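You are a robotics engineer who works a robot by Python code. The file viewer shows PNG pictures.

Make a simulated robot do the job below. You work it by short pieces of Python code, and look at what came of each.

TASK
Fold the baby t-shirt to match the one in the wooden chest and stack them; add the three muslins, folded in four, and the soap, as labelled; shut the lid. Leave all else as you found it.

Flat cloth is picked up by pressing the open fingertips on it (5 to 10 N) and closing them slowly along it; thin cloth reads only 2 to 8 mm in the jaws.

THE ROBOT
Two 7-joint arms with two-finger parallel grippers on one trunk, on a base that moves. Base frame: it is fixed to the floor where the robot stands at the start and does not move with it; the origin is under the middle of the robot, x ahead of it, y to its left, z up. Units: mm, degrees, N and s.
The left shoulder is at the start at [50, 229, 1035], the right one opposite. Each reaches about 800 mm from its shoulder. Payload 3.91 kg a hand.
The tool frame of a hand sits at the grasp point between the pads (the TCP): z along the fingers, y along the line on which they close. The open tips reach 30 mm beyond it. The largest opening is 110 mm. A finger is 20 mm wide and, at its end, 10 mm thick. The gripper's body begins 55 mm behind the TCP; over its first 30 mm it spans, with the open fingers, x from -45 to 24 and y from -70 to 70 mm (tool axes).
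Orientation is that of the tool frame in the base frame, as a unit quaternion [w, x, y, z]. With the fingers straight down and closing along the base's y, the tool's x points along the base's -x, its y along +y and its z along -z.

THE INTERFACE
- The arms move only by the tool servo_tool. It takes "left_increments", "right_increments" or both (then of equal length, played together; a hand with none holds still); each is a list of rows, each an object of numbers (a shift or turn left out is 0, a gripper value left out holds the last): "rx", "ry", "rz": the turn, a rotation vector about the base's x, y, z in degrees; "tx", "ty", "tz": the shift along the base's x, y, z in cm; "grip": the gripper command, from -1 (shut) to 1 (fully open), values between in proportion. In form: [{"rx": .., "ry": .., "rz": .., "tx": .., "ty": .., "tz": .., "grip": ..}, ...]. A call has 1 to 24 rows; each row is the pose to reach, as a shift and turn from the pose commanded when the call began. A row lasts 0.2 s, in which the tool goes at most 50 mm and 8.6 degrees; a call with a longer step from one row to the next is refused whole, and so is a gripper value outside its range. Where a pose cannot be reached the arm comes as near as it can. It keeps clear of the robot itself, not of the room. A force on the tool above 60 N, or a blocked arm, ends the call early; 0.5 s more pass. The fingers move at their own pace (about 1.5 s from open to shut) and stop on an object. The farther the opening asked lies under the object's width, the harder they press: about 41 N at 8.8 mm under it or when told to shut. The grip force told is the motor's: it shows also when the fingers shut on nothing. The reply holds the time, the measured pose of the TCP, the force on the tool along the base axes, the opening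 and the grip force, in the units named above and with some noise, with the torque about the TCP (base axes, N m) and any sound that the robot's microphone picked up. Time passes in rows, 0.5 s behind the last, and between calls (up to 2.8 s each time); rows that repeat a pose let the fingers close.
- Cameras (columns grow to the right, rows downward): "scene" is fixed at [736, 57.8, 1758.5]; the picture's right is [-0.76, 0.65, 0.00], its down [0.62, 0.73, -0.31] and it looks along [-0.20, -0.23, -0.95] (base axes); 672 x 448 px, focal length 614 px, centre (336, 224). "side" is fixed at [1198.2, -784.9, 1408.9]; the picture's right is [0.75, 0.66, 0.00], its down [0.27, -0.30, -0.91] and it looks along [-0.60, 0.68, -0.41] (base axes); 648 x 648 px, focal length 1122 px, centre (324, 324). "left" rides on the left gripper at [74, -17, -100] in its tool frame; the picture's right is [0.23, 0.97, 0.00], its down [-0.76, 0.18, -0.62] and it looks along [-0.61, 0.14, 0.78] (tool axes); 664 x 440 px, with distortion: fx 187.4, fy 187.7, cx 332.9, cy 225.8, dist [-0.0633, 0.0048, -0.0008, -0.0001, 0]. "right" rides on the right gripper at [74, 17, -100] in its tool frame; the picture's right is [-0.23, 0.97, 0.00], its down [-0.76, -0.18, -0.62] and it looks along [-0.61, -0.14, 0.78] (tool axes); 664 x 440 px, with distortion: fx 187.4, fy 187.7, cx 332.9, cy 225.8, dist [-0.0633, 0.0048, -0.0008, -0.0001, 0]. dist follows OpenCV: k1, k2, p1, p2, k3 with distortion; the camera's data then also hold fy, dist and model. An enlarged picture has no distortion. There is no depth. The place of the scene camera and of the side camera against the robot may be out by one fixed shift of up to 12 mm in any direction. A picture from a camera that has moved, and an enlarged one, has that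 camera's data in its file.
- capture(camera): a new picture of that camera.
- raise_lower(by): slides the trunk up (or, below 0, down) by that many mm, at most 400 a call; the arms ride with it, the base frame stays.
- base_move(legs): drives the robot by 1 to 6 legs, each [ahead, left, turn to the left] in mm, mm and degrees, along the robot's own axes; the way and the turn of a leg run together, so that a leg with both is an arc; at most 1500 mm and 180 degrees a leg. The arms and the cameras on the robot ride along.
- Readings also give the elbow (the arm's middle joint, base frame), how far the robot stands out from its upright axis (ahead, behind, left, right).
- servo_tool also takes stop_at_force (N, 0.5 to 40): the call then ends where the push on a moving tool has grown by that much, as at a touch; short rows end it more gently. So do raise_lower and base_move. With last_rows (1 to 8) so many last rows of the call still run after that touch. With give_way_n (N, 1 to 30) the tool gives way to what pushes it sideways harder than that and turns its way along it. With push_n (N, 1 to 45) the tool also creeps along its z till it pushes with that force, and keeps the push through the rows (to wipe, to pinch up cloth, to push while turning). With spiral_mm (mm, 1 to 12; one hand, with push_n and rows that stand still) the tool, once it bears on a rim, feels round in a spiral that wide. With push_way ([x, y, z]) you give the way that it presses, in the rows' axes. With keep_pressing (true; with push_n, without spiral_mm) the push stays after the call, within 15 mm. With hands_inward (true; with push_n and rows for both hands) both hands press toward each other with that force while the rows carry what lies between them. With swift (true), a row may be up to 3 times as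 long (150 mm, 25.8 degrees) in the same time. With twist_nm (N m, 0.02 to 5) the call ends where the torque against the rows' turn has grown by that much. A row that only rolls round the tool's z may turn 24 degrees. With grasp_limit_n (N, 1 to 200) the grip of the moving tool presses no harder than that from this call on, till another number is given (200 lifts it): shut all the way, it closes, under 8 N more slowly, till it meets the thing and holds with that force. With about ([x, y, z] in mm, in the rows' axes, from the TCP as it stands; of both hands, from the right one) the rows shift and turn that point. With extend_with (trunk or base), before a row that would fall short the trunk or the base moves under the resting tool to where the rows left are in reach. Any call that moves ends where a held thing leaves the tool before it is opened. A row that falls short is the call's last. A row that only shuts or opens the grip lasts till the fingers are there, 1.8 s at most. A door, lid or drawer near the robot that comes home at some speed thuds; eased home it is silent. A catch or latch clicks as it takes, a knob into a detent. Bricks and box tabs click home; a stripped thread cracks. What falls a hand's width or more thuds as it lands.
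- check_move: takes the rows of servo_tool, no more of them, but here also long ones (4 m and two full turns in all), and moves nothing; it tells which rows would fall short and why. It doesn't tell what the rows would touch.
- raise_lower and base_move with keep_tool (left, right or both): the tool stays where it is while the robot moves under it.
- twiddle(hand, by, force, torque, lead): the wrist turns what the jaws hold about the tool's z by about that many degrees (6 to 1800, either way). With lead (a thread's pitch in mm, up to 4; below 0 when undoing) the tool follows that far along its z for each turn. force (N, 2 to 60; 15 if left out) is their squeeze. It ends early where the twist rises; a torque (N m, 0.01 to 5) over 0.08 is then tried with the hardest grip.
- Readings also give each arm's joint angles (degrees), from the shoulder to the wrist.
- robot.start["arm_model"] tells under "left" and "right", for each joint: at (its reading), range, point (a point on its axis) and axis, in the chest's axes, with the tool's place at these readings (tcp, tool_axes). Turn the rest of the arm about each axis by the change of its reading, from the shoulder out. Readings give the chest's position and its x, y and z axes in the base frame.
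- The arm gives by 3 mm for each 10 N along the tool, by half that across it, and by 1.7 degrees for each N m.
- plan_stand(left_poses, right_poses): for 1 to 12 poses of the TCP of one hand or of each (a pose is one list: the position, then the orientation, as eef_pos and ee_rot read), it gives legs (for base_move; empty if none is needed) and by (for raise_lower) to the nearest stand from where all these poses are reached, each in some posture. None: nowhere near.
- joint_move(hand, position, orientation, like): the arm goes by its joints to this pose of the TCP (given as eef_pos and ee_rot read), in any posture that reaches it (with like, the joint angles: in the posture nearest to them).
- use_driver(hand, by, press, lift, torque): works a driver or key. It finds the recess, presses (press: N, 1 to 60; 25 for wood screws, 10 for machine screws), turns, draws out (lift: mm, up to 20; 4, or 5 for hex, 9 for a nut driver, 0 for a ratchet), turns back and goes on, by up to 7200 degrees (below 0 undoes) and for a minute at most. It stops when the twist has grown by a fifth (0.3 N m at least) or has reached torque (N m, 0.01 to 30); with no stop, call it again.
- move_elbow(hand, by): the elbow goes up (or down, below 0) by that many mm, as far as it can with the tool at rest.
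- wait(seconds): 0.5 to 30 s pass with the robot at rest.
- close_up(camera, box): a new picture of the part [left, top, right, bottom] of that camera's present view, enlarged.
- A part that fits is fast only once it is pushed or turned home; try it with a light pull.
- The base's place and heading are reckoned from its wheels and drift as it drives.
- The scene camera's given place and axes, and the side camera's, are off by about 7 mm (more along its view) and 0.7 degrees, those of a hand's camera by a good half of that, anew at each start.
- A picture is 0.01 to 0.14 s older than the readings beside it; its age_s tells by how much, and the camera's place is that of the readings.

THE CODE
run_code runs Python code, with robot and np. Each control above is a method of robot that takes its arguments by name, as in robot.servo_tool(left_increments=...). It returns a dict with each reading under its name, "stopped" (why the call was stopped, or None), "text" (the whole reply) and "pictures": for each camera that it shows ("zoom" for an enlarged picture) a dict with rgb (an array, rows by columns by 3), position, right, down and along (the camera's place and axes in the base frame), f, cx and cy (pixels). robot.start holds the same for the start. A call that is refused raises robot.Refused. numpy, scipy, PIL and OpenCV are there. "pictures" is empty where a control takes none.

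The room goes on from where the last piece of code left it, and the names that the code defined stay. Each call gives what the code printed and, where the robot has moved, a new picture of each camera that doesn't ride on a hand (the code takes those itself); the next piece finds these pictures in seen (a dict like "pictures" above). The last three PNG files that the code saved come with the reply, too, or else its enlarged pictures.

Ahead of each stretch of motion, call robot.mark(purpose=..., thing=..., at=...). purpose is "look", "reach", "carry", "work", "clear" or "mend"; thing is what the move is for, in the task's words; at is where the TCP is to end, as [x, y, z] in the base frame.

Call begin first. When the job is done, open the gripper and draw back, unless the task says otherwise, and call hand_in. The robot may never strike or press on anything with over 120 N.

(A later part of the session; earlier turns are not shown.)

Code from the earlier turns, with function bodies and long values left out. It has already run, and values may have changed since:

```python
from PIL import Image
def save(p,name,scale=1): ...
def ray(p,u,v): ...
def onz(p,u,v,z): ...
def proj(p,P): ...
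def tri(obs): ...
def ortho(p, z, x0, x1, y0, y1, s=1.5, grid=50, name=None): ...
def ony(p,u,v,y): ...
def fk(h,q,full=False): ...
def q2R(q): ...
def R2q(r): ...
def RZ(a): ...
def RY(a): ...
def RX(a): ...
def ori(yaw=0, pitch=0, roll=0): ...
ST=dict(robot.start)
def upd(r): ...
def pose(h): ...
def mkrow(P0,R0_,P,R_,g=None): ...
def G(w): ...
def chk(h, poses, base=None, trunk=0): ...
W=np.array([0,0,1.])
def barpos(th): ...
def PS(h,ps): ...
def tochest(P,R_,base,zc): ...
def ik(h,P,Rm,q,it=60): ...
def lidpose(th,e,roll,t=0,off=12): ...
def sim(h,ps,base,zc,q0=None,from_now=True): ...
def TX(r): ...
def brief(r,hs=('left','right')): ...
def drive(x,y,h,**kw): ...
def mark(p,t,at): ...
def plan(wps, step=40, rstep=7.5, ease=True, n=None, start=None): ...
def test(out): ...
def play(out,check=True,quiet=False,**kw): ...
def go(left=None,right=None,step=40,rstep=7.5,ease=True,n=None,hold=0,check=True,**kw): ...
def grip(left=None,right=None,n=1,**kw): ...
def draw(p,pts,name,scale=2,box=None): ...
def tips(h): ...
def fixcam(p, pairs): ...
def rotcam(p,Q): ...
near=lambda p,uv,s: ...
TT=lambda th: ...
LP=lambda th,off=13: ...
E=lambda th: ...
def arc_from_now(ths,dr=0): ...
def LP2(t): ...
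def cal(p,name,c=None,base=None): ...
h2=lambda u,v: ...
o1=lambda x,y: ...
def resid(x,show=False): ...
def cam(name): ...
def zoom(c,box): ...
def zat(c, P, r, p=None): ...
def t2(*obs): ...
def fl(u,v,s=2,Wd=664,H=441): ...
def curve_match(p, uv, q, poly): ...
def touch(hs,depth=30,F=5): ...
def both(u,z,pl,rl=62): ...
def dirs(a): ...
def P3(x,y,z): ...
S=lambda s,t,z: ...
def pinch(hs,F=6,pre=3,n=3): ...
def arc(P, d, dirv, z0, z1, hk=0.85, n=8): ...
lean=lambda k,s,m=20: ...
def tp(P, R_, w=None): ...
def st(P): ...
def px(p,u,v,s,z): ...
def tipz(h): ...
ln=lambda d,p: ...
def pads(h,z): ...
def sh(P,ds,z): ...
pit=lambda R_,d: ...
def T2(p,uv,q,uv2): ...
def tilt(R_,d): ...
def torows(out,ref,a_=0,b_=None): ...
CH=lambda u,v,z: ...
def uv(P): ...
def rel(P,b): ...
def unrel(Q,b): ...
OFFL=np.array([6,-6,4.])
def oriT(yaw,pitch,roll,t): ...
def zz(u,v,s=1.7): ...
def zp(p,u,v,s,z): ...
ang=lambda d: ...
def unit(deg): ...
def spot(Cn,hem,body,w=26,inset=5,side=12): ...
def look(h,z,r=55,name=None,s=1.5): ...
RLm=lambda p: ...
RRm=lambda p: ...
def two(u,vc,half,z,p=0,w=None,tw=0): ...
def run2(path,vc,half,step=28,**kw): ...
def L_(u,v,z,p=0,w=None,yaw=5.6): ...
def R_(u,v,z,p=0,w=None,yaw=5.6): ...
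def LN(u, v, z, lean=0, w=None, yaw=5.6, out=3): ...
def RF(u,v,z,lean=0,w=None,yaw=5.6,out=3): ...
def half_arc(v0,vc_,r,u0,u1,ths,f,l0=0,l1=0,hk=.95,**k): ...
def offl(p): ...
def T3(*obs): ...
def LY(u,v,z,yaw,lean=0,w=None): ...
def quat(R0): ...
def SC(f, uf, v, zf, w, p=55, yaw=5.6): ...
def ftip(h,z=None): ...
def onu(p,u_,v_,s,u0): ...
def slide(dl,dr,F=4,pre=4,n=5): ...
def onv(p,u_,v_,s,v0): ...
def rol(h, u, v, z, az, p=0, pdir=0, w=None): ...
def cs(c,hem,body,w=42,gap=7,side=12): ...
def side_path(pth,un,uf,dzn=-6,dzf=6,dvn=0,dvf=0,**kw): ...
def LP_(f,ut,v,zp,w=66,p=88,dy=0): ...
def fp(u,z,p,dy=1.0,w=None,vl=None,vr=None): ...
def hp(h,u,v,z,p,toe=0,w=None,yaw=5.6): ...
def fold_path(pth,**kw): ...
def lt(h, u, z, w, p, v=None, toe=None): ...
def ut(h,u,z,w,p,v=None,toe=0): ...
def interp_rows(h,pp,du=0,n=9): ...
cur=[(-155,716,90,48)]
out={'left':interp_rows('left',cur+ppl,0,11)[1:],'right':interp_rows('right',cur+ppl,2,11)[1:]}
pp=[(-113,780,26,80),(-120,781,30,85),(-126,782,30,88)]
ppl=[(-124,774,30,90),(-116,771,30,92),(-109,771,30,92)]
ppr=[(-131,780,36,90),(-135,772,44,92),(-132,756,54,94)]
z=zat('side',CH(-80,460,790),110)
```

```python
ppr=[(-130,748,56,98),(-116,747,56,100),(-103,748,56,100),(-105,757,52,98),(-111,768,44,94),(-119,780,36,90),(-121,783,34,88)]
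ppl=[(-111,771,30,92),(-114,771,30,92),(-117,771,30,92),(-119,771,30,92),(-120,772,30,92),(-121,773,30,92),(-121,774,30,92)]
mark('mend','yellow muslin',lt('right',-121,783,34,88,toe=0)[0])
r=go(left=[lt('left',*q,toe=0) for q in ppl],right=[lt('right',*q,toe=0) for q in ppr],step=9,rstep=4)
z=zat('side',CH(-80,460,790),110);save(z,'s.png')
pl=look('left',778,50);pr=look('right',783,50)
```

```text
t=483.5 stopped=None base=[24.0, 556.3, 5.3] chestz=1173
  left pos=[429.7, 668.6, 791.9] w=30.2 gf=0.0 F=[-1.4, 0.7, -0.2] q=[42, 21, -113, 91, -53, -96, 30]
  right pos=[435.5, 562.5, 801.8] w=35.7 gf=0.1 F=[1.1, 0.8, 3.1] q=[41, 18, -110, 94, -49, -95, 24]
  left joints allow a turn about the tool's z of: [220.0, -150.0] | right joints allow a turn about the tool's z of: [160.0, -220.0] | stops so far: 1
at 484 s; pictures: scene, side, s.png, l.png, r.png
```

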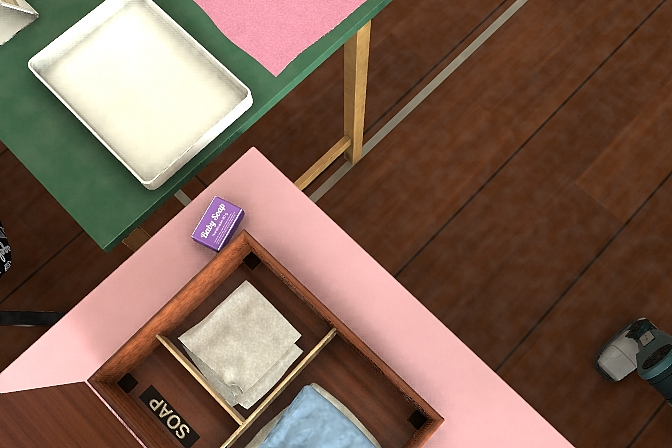

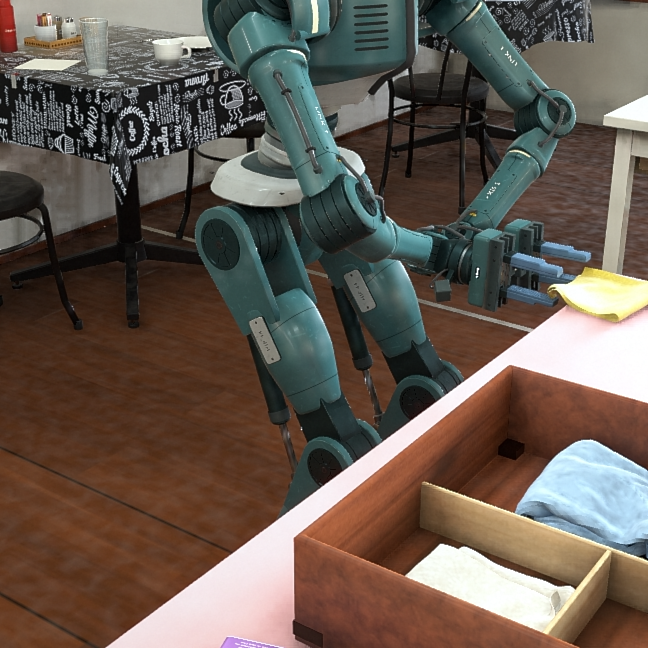

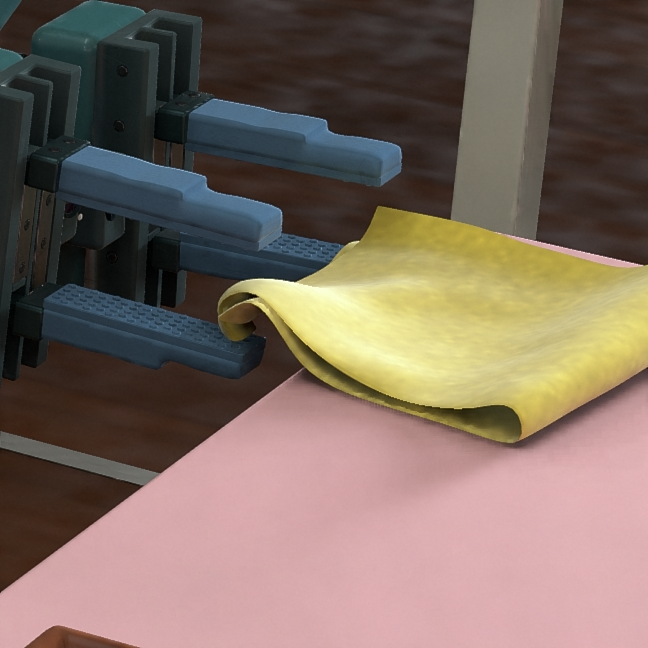

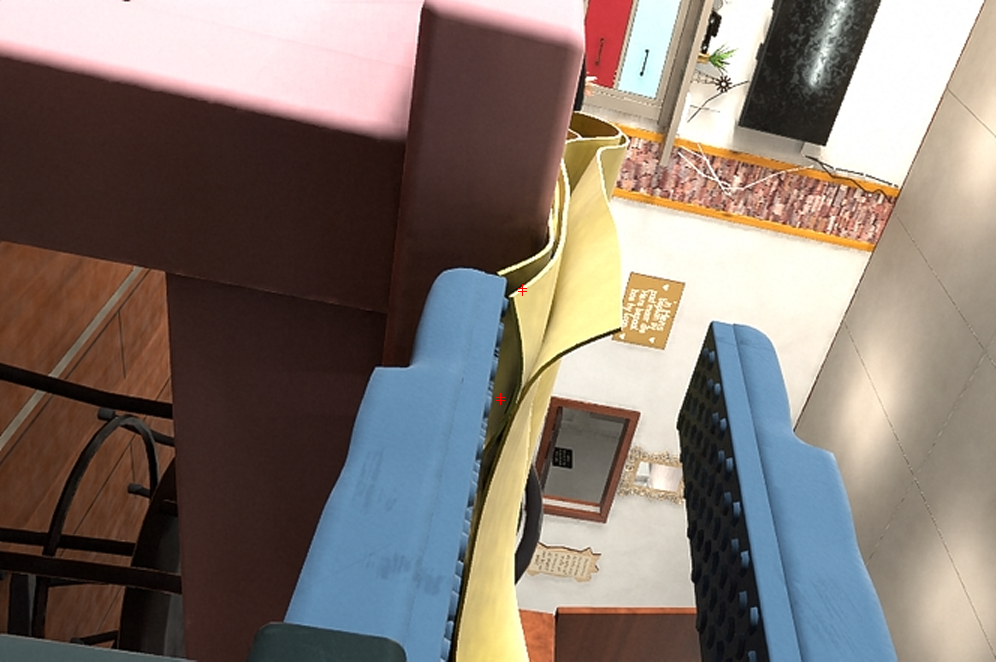

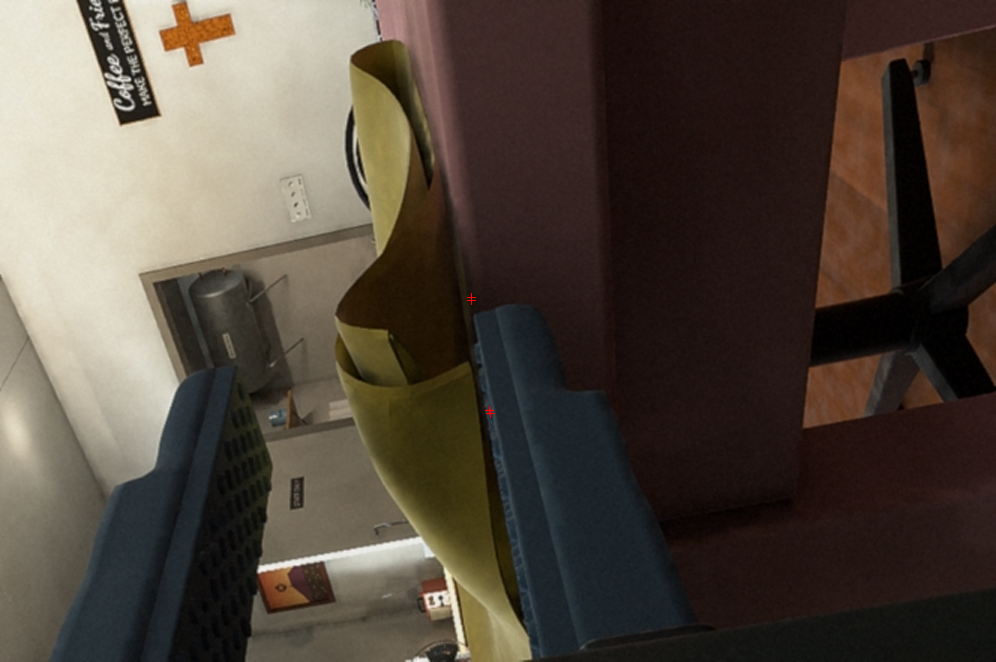

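```python
ppl=[(-121,765,34,94,533,-2),(-113,763,34,95,533,-4),(-108,764,34,95,533,-5),(-108,772,32,92,533,-5),(-110,779,30,88,533,-5)]
ppr=[(-120,781,34,89,426,2),(-117,780,34,90,434,5),(-112,779,34,90,442,8),(-108,779,32,89,448,10),(-107,780,30,88,451,10)]
r=go(left=[lt('left',*q) for q in ppl],right=[lt('right',*q) for q in ppr],step=7,rstep=4)
z=zat('side',CH(-80,460,790),110);save(z,'s.png')
pl=look('left',780,50);pr=look('right',780,50)
```

```text
t=485.4 stopped=None base=[24.0, 556.3, 5.3] chestz=1173
  left pos=[440.5, 673.4, 799.8] w=29.6 gf=0.0 F=[-1.7, 0.7, -0.5] q=[46, 25, -115, 97, -50, -90, 29]
  right pos=[446.8, 589.8, 795.4] w=29.6 gf=0.0 F=[1.3, 1.3, 3.3] q=[44, 17, -112, 91, -51, -86, 27]
  left joints allow a turn about the tool's z of: [220.0, -150.0] | right joints allow a turn about the tool's z of: [160.0, -220.0] | stops so far: 1
at 485 s; pictures: scene, side, s.png, l.png, r.png
```

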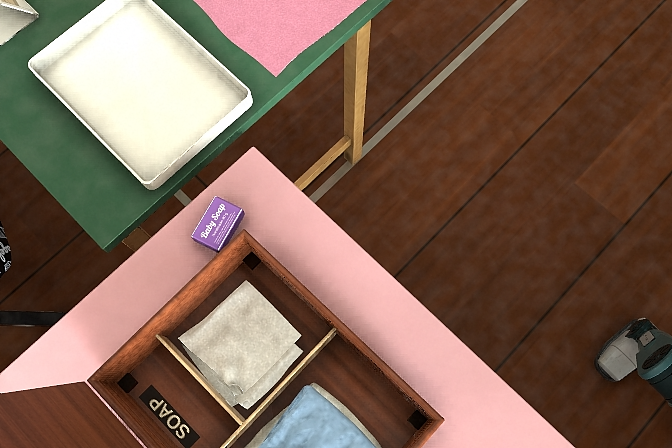

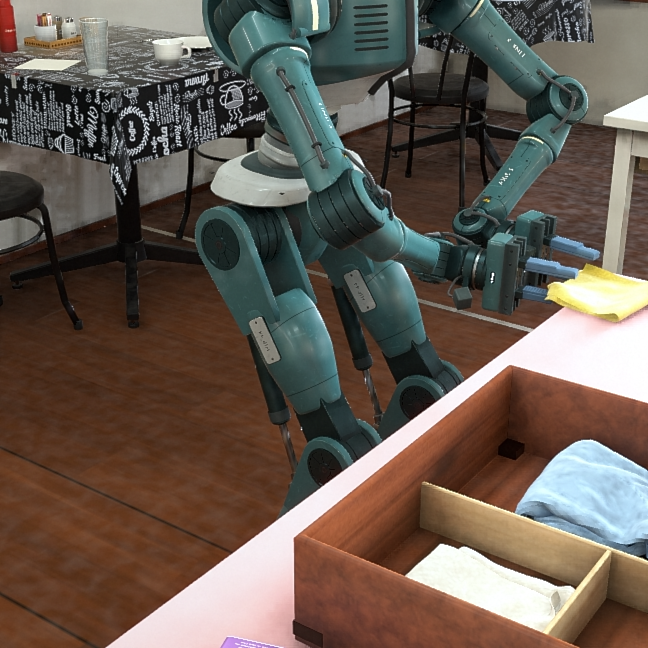

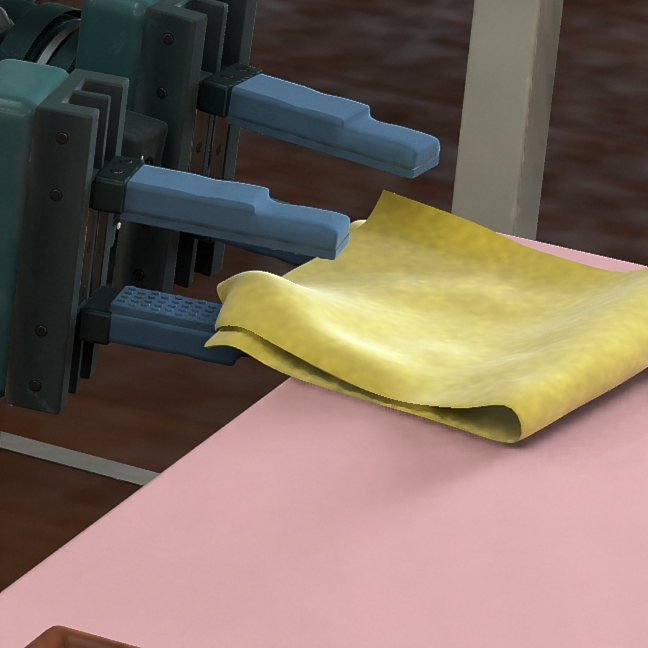

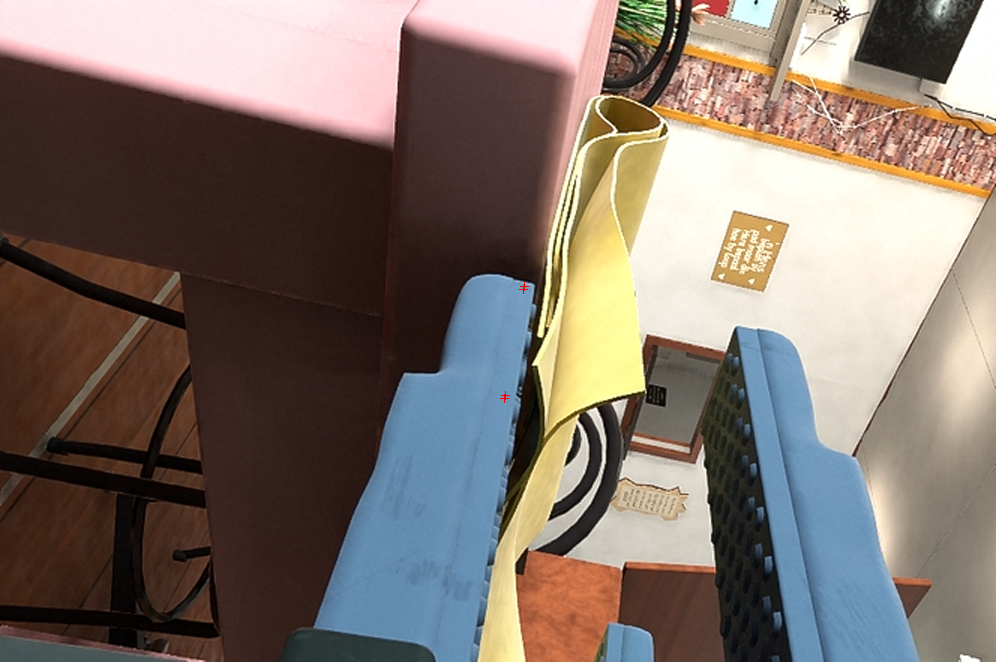

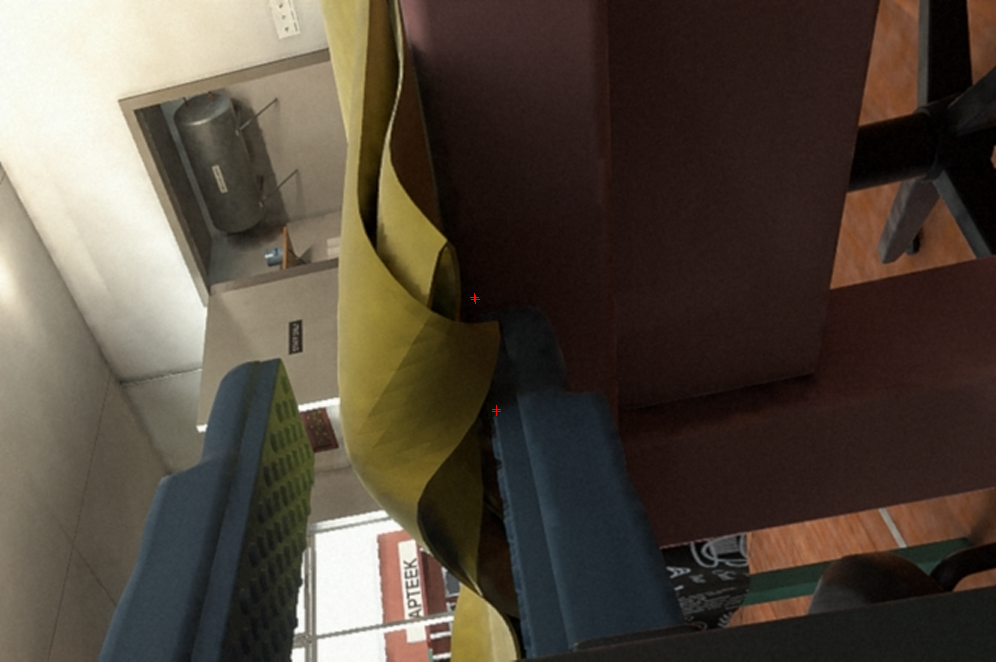

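```python
pr=zat('right',CH(-128,440,785),32);save(pr,'r.png',1.5)
im=np.asarray(Image.open('r.png')).astype(float);im=255*(im/255)**0.6;Image.fromarray(im.astype('uint8')).save('r.png')
z=zat('side',CH(-135,440,790),45);save(z,'s.png',1.3)
```

```text
at 485 s; pictures: r.png, s.png
```

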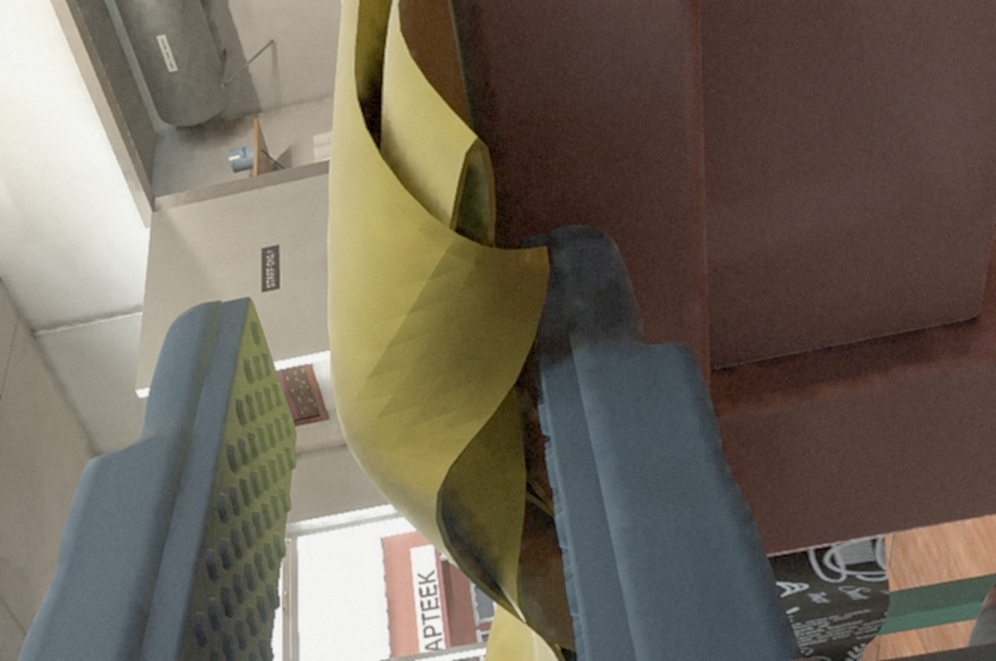

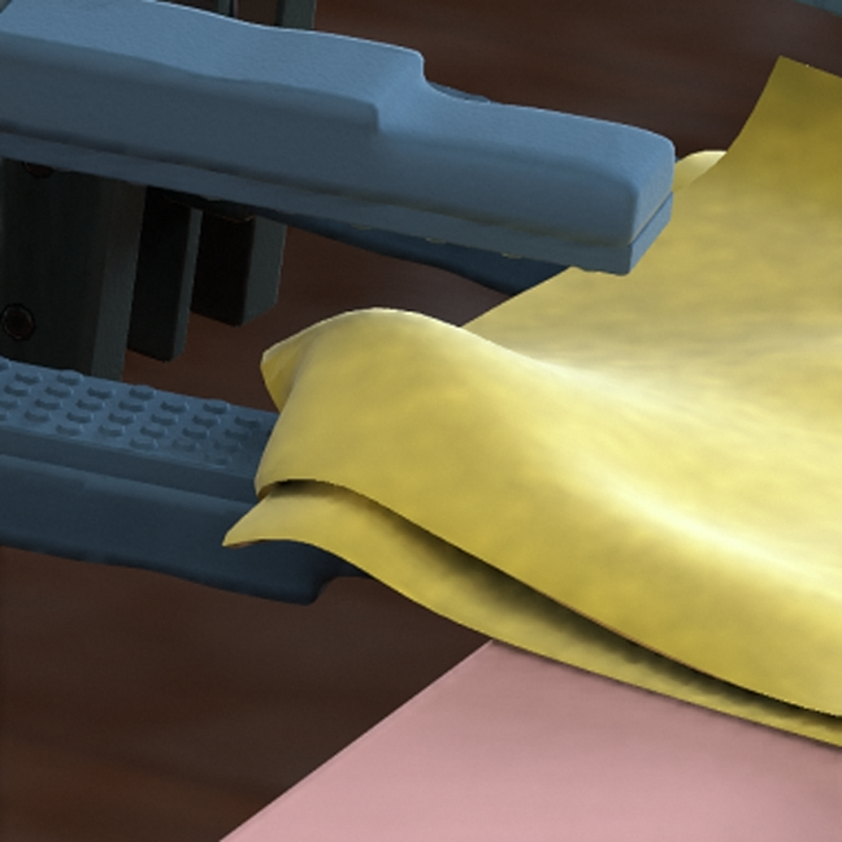

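```python
N=7;out={'left':[],'right':[]}
for i in range(1,N+1):
    s=i/N
    out['left'].append(lt('left',-110+2*s,779+1*s,30-30*s,88,533,-5-5*s))
    out['right'].append(lt('right',-107-3*s,780-1*s,30,88,451+21*s,10+8*s))
for h in out: out[h]+=[out[h][-1]]
r=play(out)
z=zat('side',CH(-120,460,790),70);save(z,'s.png')
pl=look('left',780,40);pr=zat('right',CH(-128,462,785),36);save(pr,'r.png',1.5)
im=np.asarray(Image.open('r.png')).astype(float);im=255*(im/255)**0.6;Image.fromarray(im.astype('uint8')).save('r.png')
```

```text
t=487.3 stopped=None base=[24.0, 556.3, 5.3] chestz=1174
  left pos=[442.8, 674.2, 785.6] w=2.7 gf=41.3 F=[-1.5, 1.0, 3.0] q=[46, 26, -117, 94, -54, -85, 34]
  right pos=[443.1, 605.5, 794.6] w=29.6 gf=0.0 F=[1.4, 1.4, 3.2] q=[47, 18, -116, 91, -53, -79, 30]
  left joints allow a turn about the tool's z of: [220.0, -150.0] | right joints allow a turn about the tool's z of: [150.0, -220.0] | stops so far: 1
at 487 s; pictures: scene, side, s.png, l.png, r.png
```

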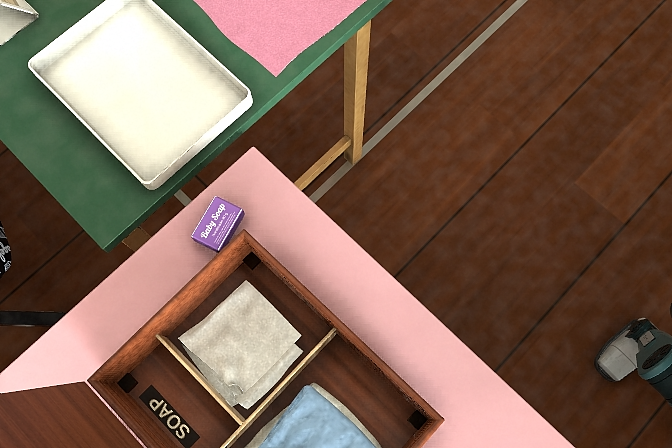

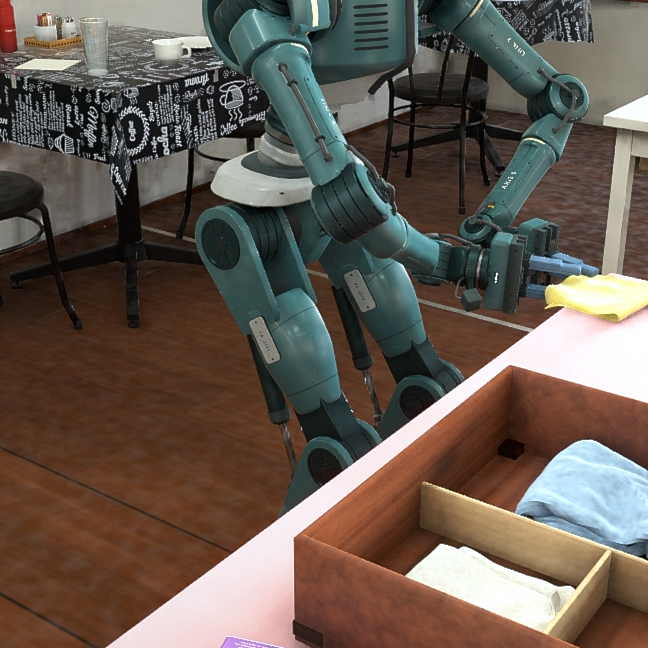

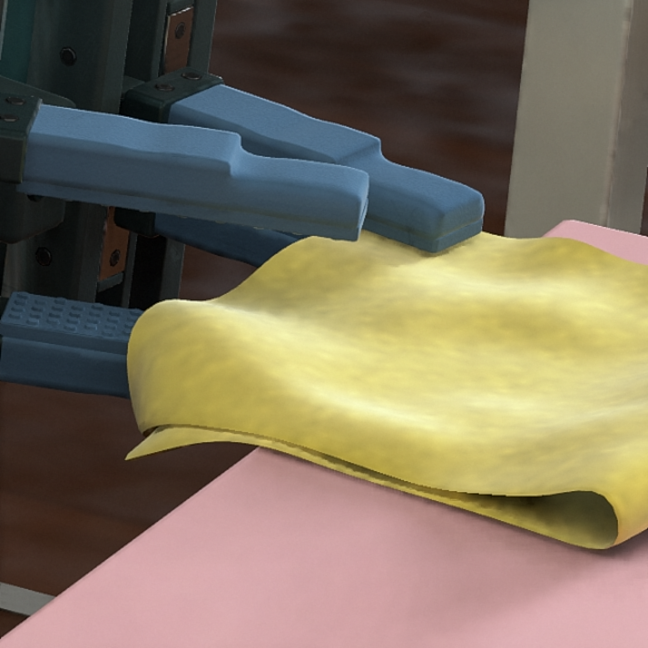

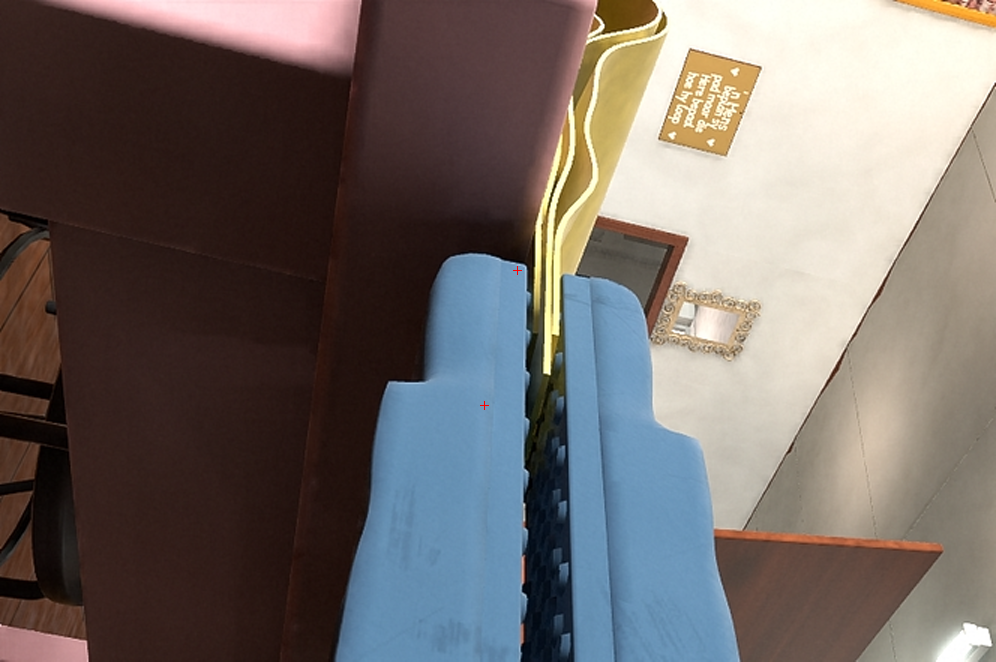

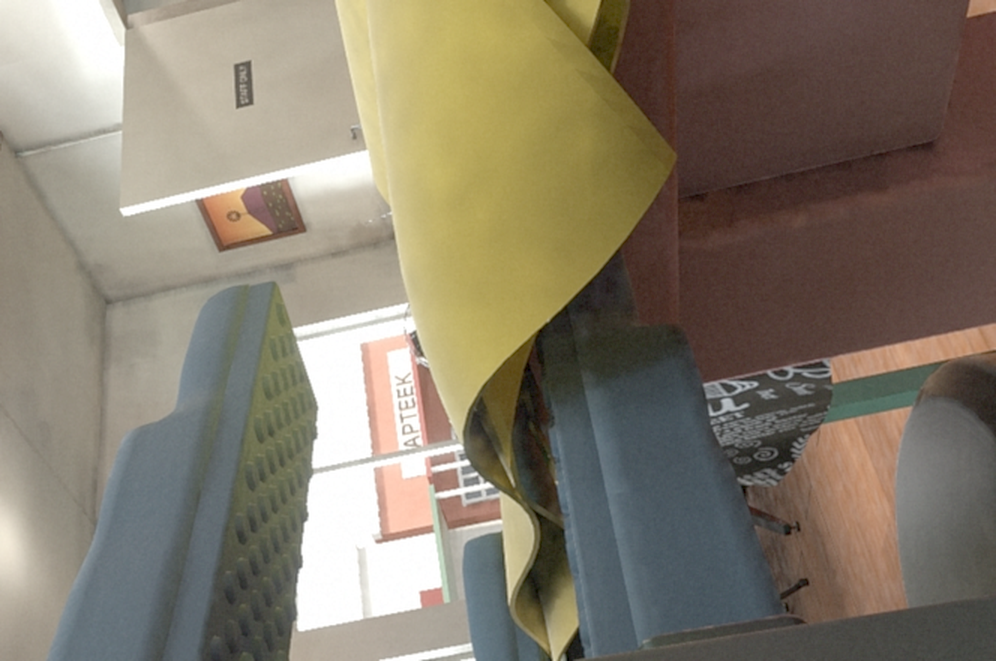

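```python
out={'right':[lt('right',-110,779+i/4,30-23*i/4,88,472,18) for i in range(1,5)]}
for i in range(1,11):
    s=i/10
    a=lt('right',-110+3*s,780,7,88,472-50*s,18-13*s);out['right'].append(a)
r=play(out)
z=zat('side',CH(-120,460,790),70);save(z,'s.png')
pr=look('right',780,36)
im=np.asarray(Image.open('r.png')).astype(float);im=255*(im/255)**0.6;Image.fromarray(im.astype('uint8')).save('r.png')
```

```text
t=490.6 stopped=None base=[24.0, 556.3, 5.3] chestz=1173
  right pos=[449.3, 563.7, 785.0] w=7.1 gf=0.1 F=[1.2, 1.1, 3.4] q=[43, 18, -112, 90, -51, -89, 28]
  right joints allow a turn about the tool's z of: [150.0, -220.0] | stops so far: 1
at 491 s; pictures: scene, side, s.png, r.png
```

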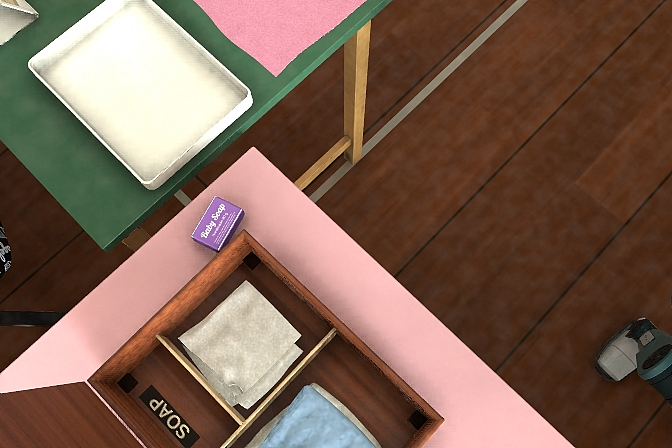

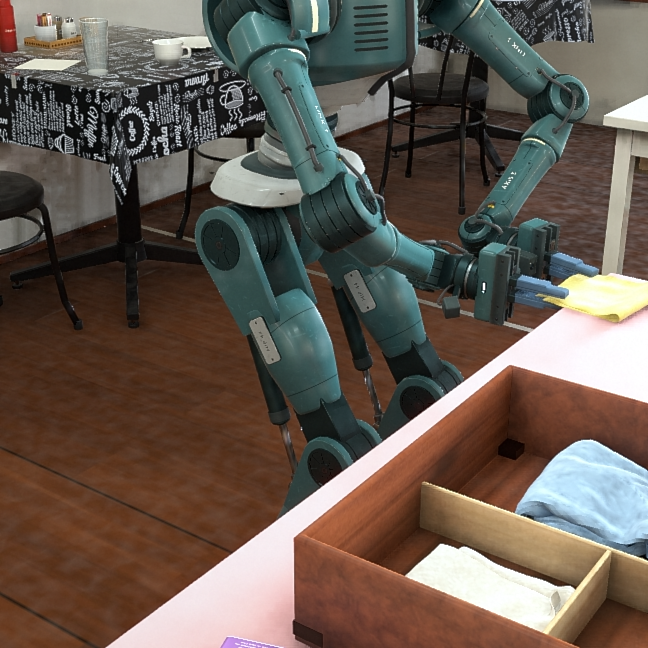

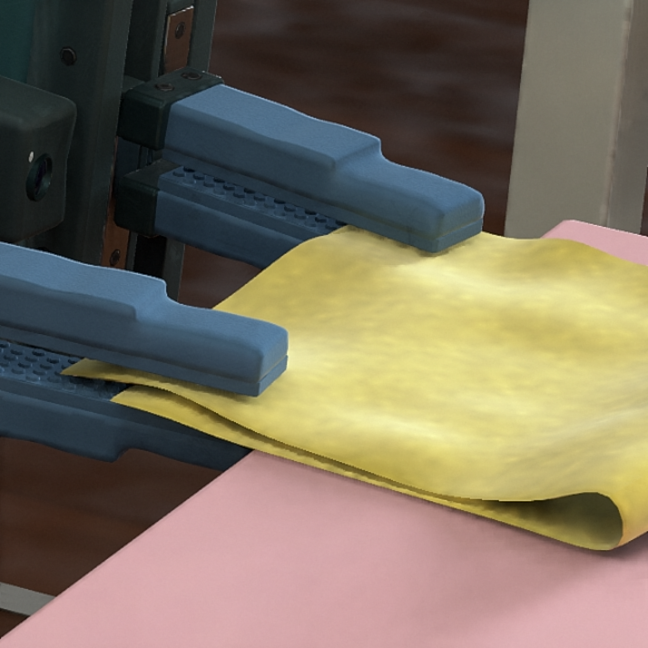

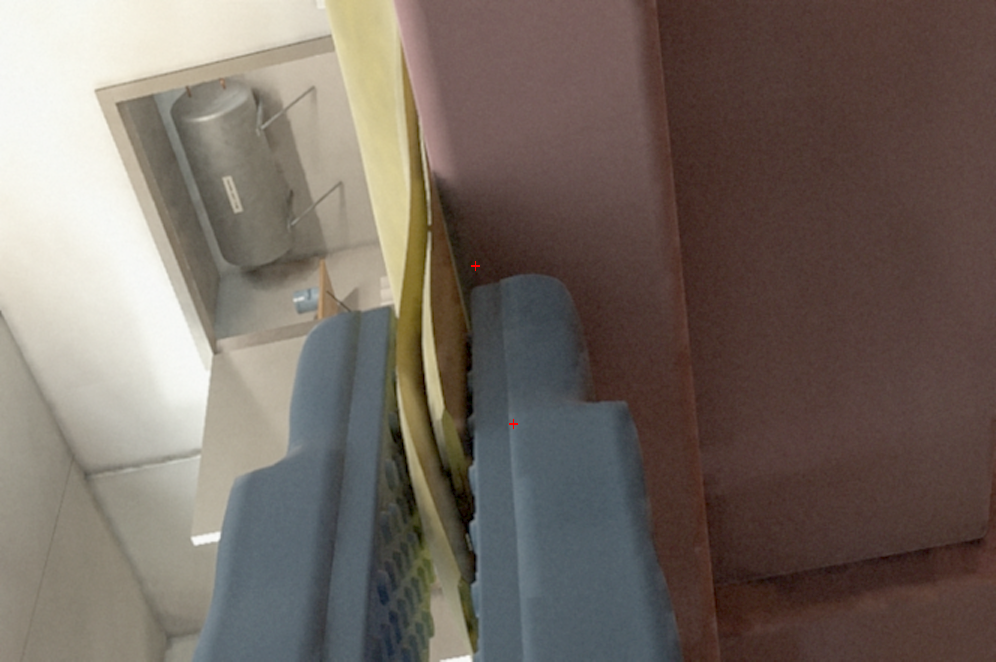

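```python
TOE=[-10,5];VL,VR=533,422
r=go(right=[lt('right',-107,781,0,88,422,5)],n=2,ease=False)
print('w',ST['right_width'])
mark('carry','yellow muslin',hp('left',-164,448,1020,14)[0])
pth=[(-110,800,82,0),(-120,850,58,0),(-135,910,36,-12),(-155,975,20,-50),(-164,1010,12,-85)]
r=fold_path(pth,step=30)
z=zat('side',CH(-160,400,960),130);save(z,'s.png')
save(cam('left'),'l.png',1.3);save(cam('right'),'r.png',1.3)
```

```text
t=491.4 stopped=None base=[24.0, 556.3, 5.3] chestz=1173
  right pos=[448.5, 563.2, 783.6] w=2.9 gf=34.0 F=[1.4, 1.1, 6.7] q=[42, 18, -112, 90, -51, -89, 28]
  right joints allow a turn about the tool's z of: [150.0, -220.0] | stops so far: 1
w 2.9
t=494.4 stopped=None base=[24.0, 556.3, 5.3] chestz=1173
  left pos=[418.8, 587.3, 1041.6] w=2.7 gf=41.0 F=[-0.8, 0.2, 0.0] q=[86, 20, -77, 112, 80, -92, -1]
  right pos=[423.9, 475.3, 1037.8] w=2.9 gf=35.0 F=[0.1, -0.5, -0.2] q=[77, 40, -65, 124, 79, -102, -12]
  left joints allow a turn about the tool's z of: [170.0, -180.0] | right joints allow a turn about the tool's z of: [180.0, -160.0] | stops so far: 1
at 496 s; pictures: scene, side, s.png, l.png, r.png
```

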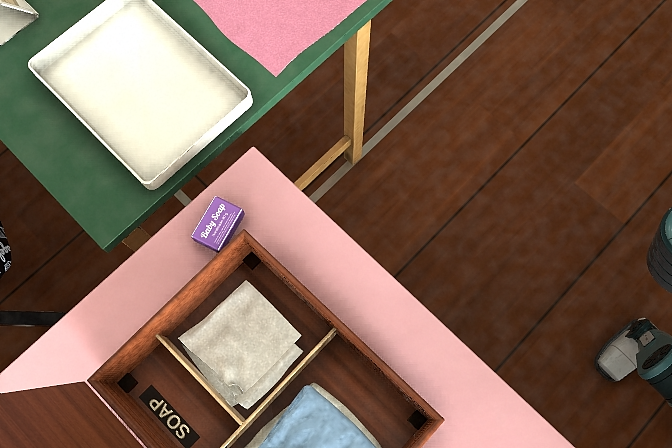

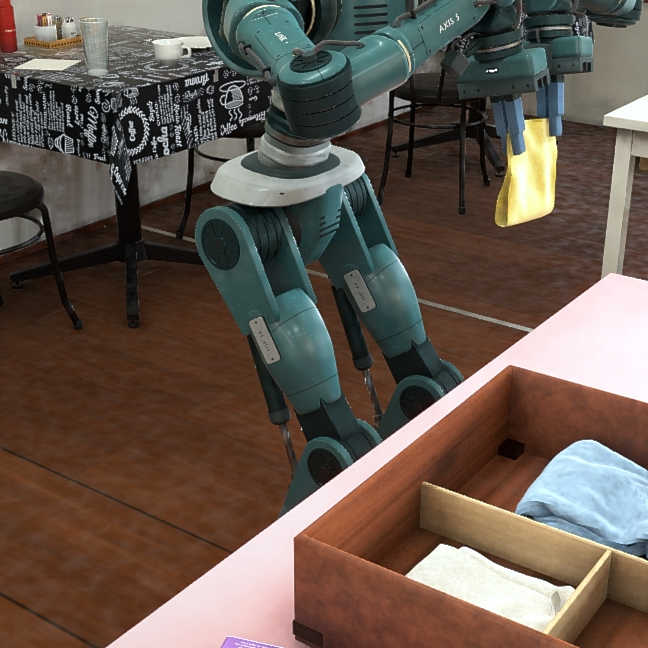

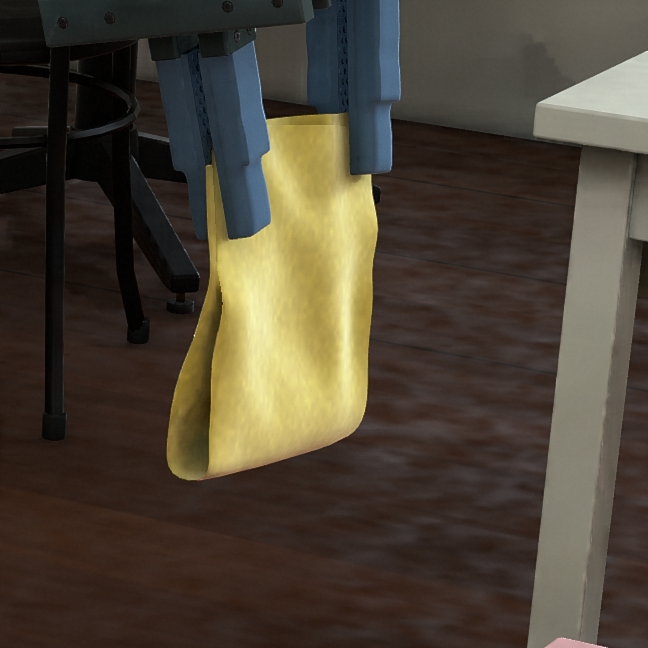

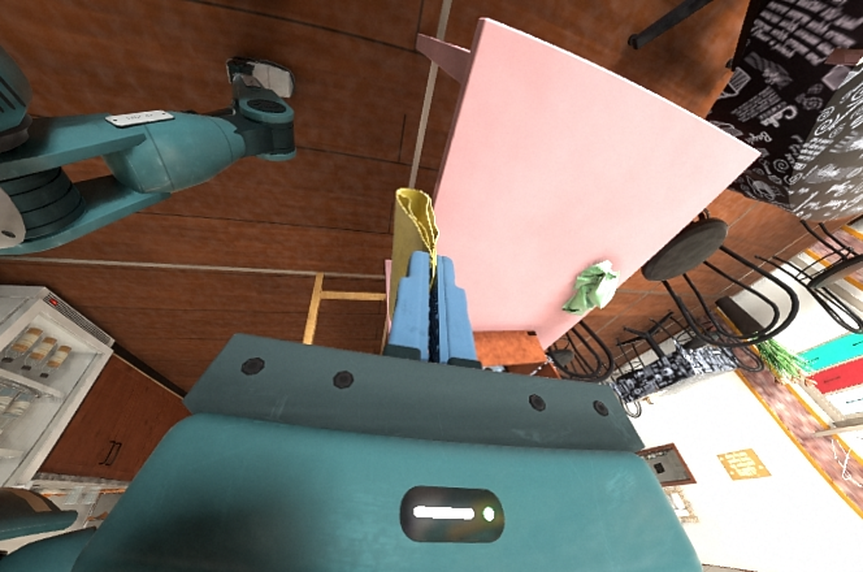

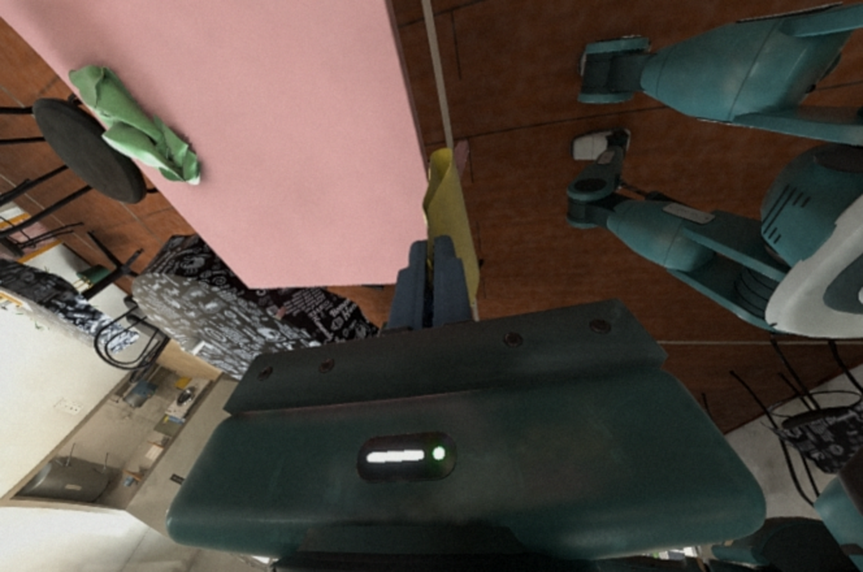

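```python
print(onv(z,235,238,1,333),onv(z,190,480,1,325),onv(z,370,173,1,452),onv(z,355,432,1,460))
B=CH(-365,-215,0);print(B)
mark('carry','yellow muslin',hp('left',36,-229,1010,12)[0])
r=drive(B[0],B[1],5.6)
print(uv(tipz('left')-OFFL-30*W),uv(tipz('right')-30*W))
pl=cam('left');pr=cam('right');save(pl,'l.png',1.5);save(pr,'r.png',1.5)
z=zat('scene',CH(100,-285,800),190);save(z,'s.png',1.4)
```

```text
(-169, 333, 1011) (-177, 325, 912) (-167, 452, 1013) (-167, 460, 898)
[283.72232245 -90.59164941   0.        ]
t=502.1 stopped=None base=[293.9, -87.0, 6.0] chestz=1174
  left pos=[686.8, -50.2, 1041.6] w=2.7 gf=40.6 F=[-0.5, 0.6, -0.2] q=[86, 20, -77, 112, 80, -92, -1]
  right pos=[693.3, -163.1, 1037.5] w=2.9 gf=34.7 F=[0.3, -0.4, -0.1] q=[77, 40, -65, 124, 79, -102, -12]
  stops so far: 1
(41, -213, 1009) (42, -325, 1008)
at 502 s; pictures: scene, side, l.png, r.png, s.png
```

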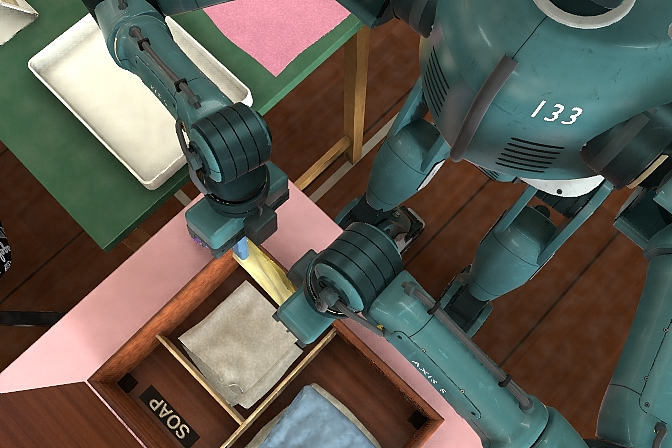

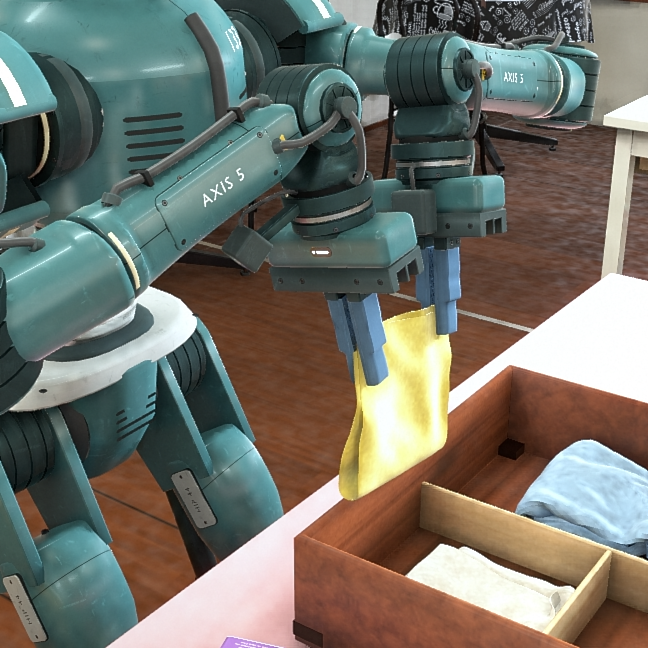

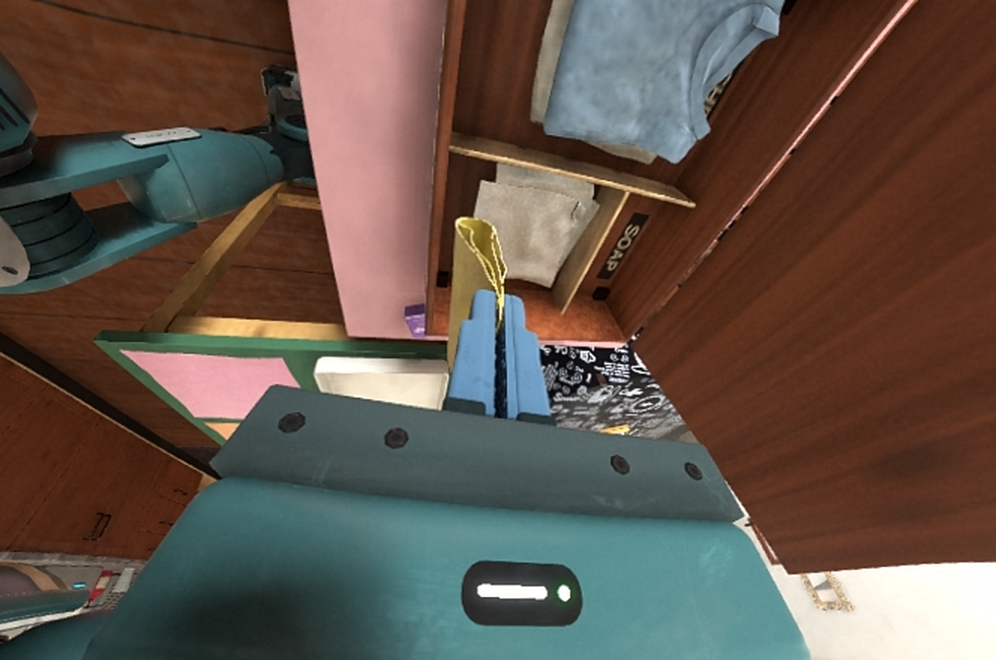

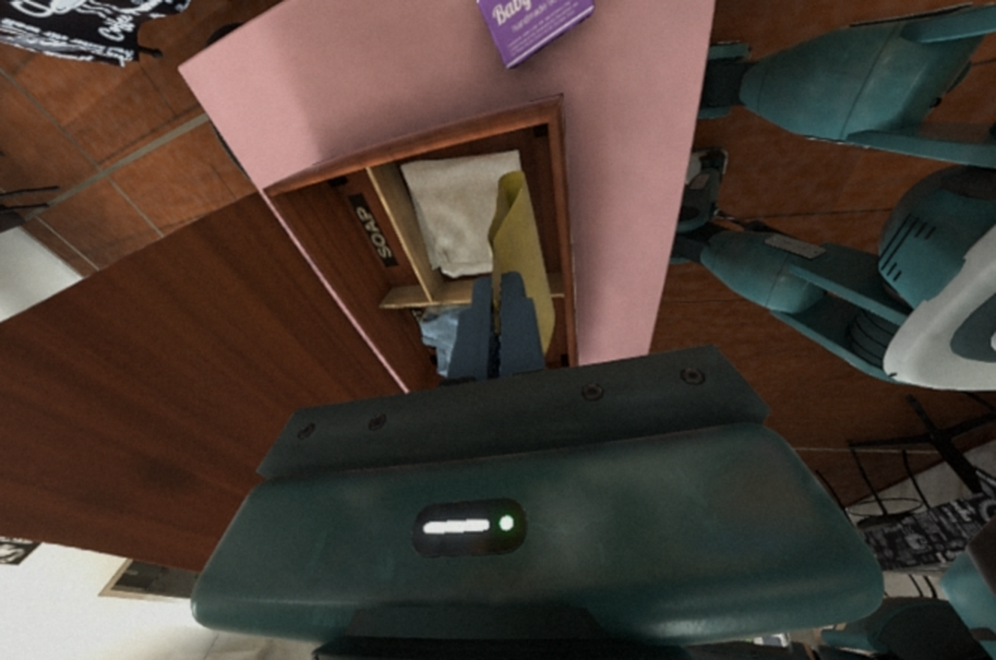

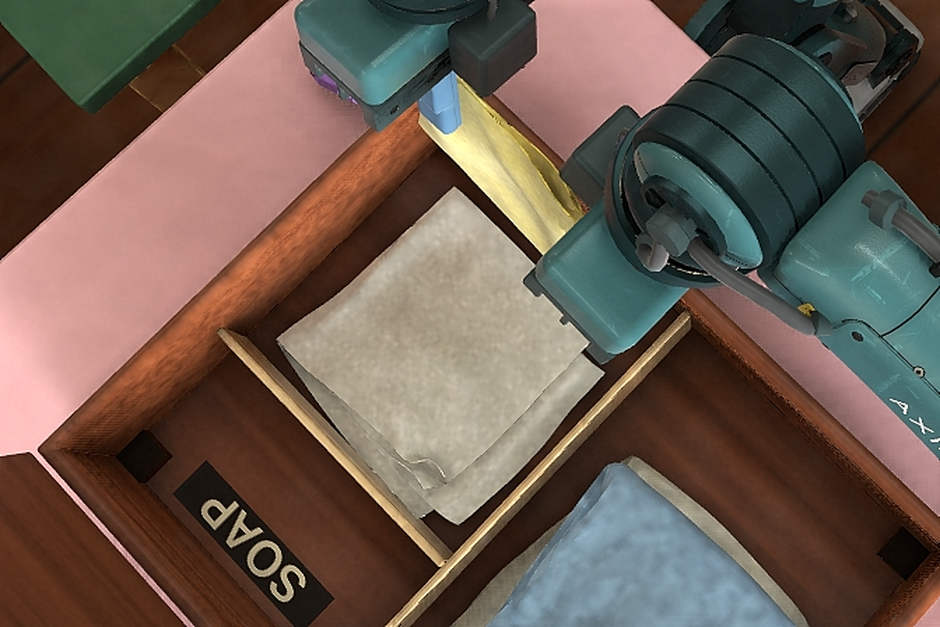

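```python
PL=offl(pl)
for nm,q,zz_ in [('cross L',(627,193),833),('cross R',(565,313),833),('len near',(450,150),833),('len far',(694,205),833),('white NL',(482,181),800),('white NL2',(497,165),792),('white FR',(553,287),793),('white FL',(598,205),793),('rim in',(447,100),881),('rim out',(437,100),881)]: print('L',nm,uv(px(PL,*q,1.5,zz_)))
for nm,q,zz_ in [('cross R',(368,168),833),('cross L',(432,303),833),('len far',(381,306),833),('white NR',(518,151),798),('white FR',(401,166),793),('rim out NR',(562,95),881),('rim in NR',(551,107),881),('rim out FR',(265,190),881)]: print('R',nm,uv(px(pr,*q,1.5,zz_)))
for nm,q,zz_ in [('cross R',(222,331),833),('cross L',(444,562),833),('len near',(688,320),833),('white NR',(455,186),798),('white FR',(277,340),793),('white NL',(604,372),792),('white FL',(457,525),792),('rim out FR',(37,450),881),('rtip',(450,130),1008)]: print('S',nm,uv(px(z,*q,1.4,zz_)))
```

```text
L cross L (209, -195, 833)
L cross R (212, -374, 833)
L len near (22, -190, 833)
L len far (302, -190, 833)
L white NL (60, -223, 800)
L white NL2 (74, -207, 792)
L white FR (198, -358, 793)
L white FL (208, -227, 793)
L rim in (14, -148, 881)
L rim out (7, -150, 881)
R cross R (212, -370, 833)
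R cross L (212, -188, 833)
R len far (302, -189, 833)
R white NR (59, -347, 798)
R white FR (197, -358, 793)
R rim out NR (9, -391, 881)
R rim in NR (17, -385, 881)
R rim out FR (306, -383, 881)
S cross R (207, -378, 833)
S cross L (204, -197, 833)
S len near (18, -194, 833)
S white NR (56, -354, 798)
S white FR (192, -363, 793)
S white NL (70, -211, 792)
S white FL (190, -210, 792)
S rim out FR (310, -386, 881)
S rtip (49, -322, 1008)
at 502 s; pictures: none, as the robot has not moved
```

```python
pr_=[(62,950,8,7,0),(68,905,4,8,0),(84,888,3,7,-1),(112,866,2,6,-3),(136,836,0,5,-5),(149,809,0,4,-6)]
pl_=[(62,962,8,-7,0),(68,919,4,-5,0),(87,901,3,-5,-1),(119,876,2,-5,-3),(147,841,0,-5,-5),(163,809,0,-5,-6)]
mark('carry','yellow muslin',hp('left',163,-227,809,0)[0])
r=go(left=[hp('left',u,-227,z_,p,t,None,5.6+y) for u,z_,p,t,y in pl_],right=[hp('right',u,-337,z_,p,t,None,5.6+y) for u,z_,p,t,y in pr_],step=20)
pl=zat('left',CH(110,-250,805)+OFFL,110);pr=zat('right',CH(110,-320,805),110);save(pl,'l.png',1.5);save(pr,'r.png',1.5)
z=zat('side',CH(110,-285,820),150);save(z,'s.png',1.4)
```

```text
t=505.6 stopped=None base=[294.0, -87.1, 6.0] chestz=1174
  left pos=[816.4, -55.1, 842.7] w=2.7 gf=41.4 F=[-0.4, 0.4, 1.0] q=[72, 3, -88, 58, 77, -78, -41]
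  right pos=[806.8, -163.5, 839.1] w=2.9 gf=34.6 F=[0.3, 0.1, -0.7] q=[62, 30, -75, 83, 68, -84, -34]
  left joints allow a turn about the tool's z of: [130.0, -220.0] | right joints allow a turn about the tool's z of: [260.0, -140.0] | stops so far: 1
at 506 s; pictures: scene, side, l.png, r.png, s.png
```

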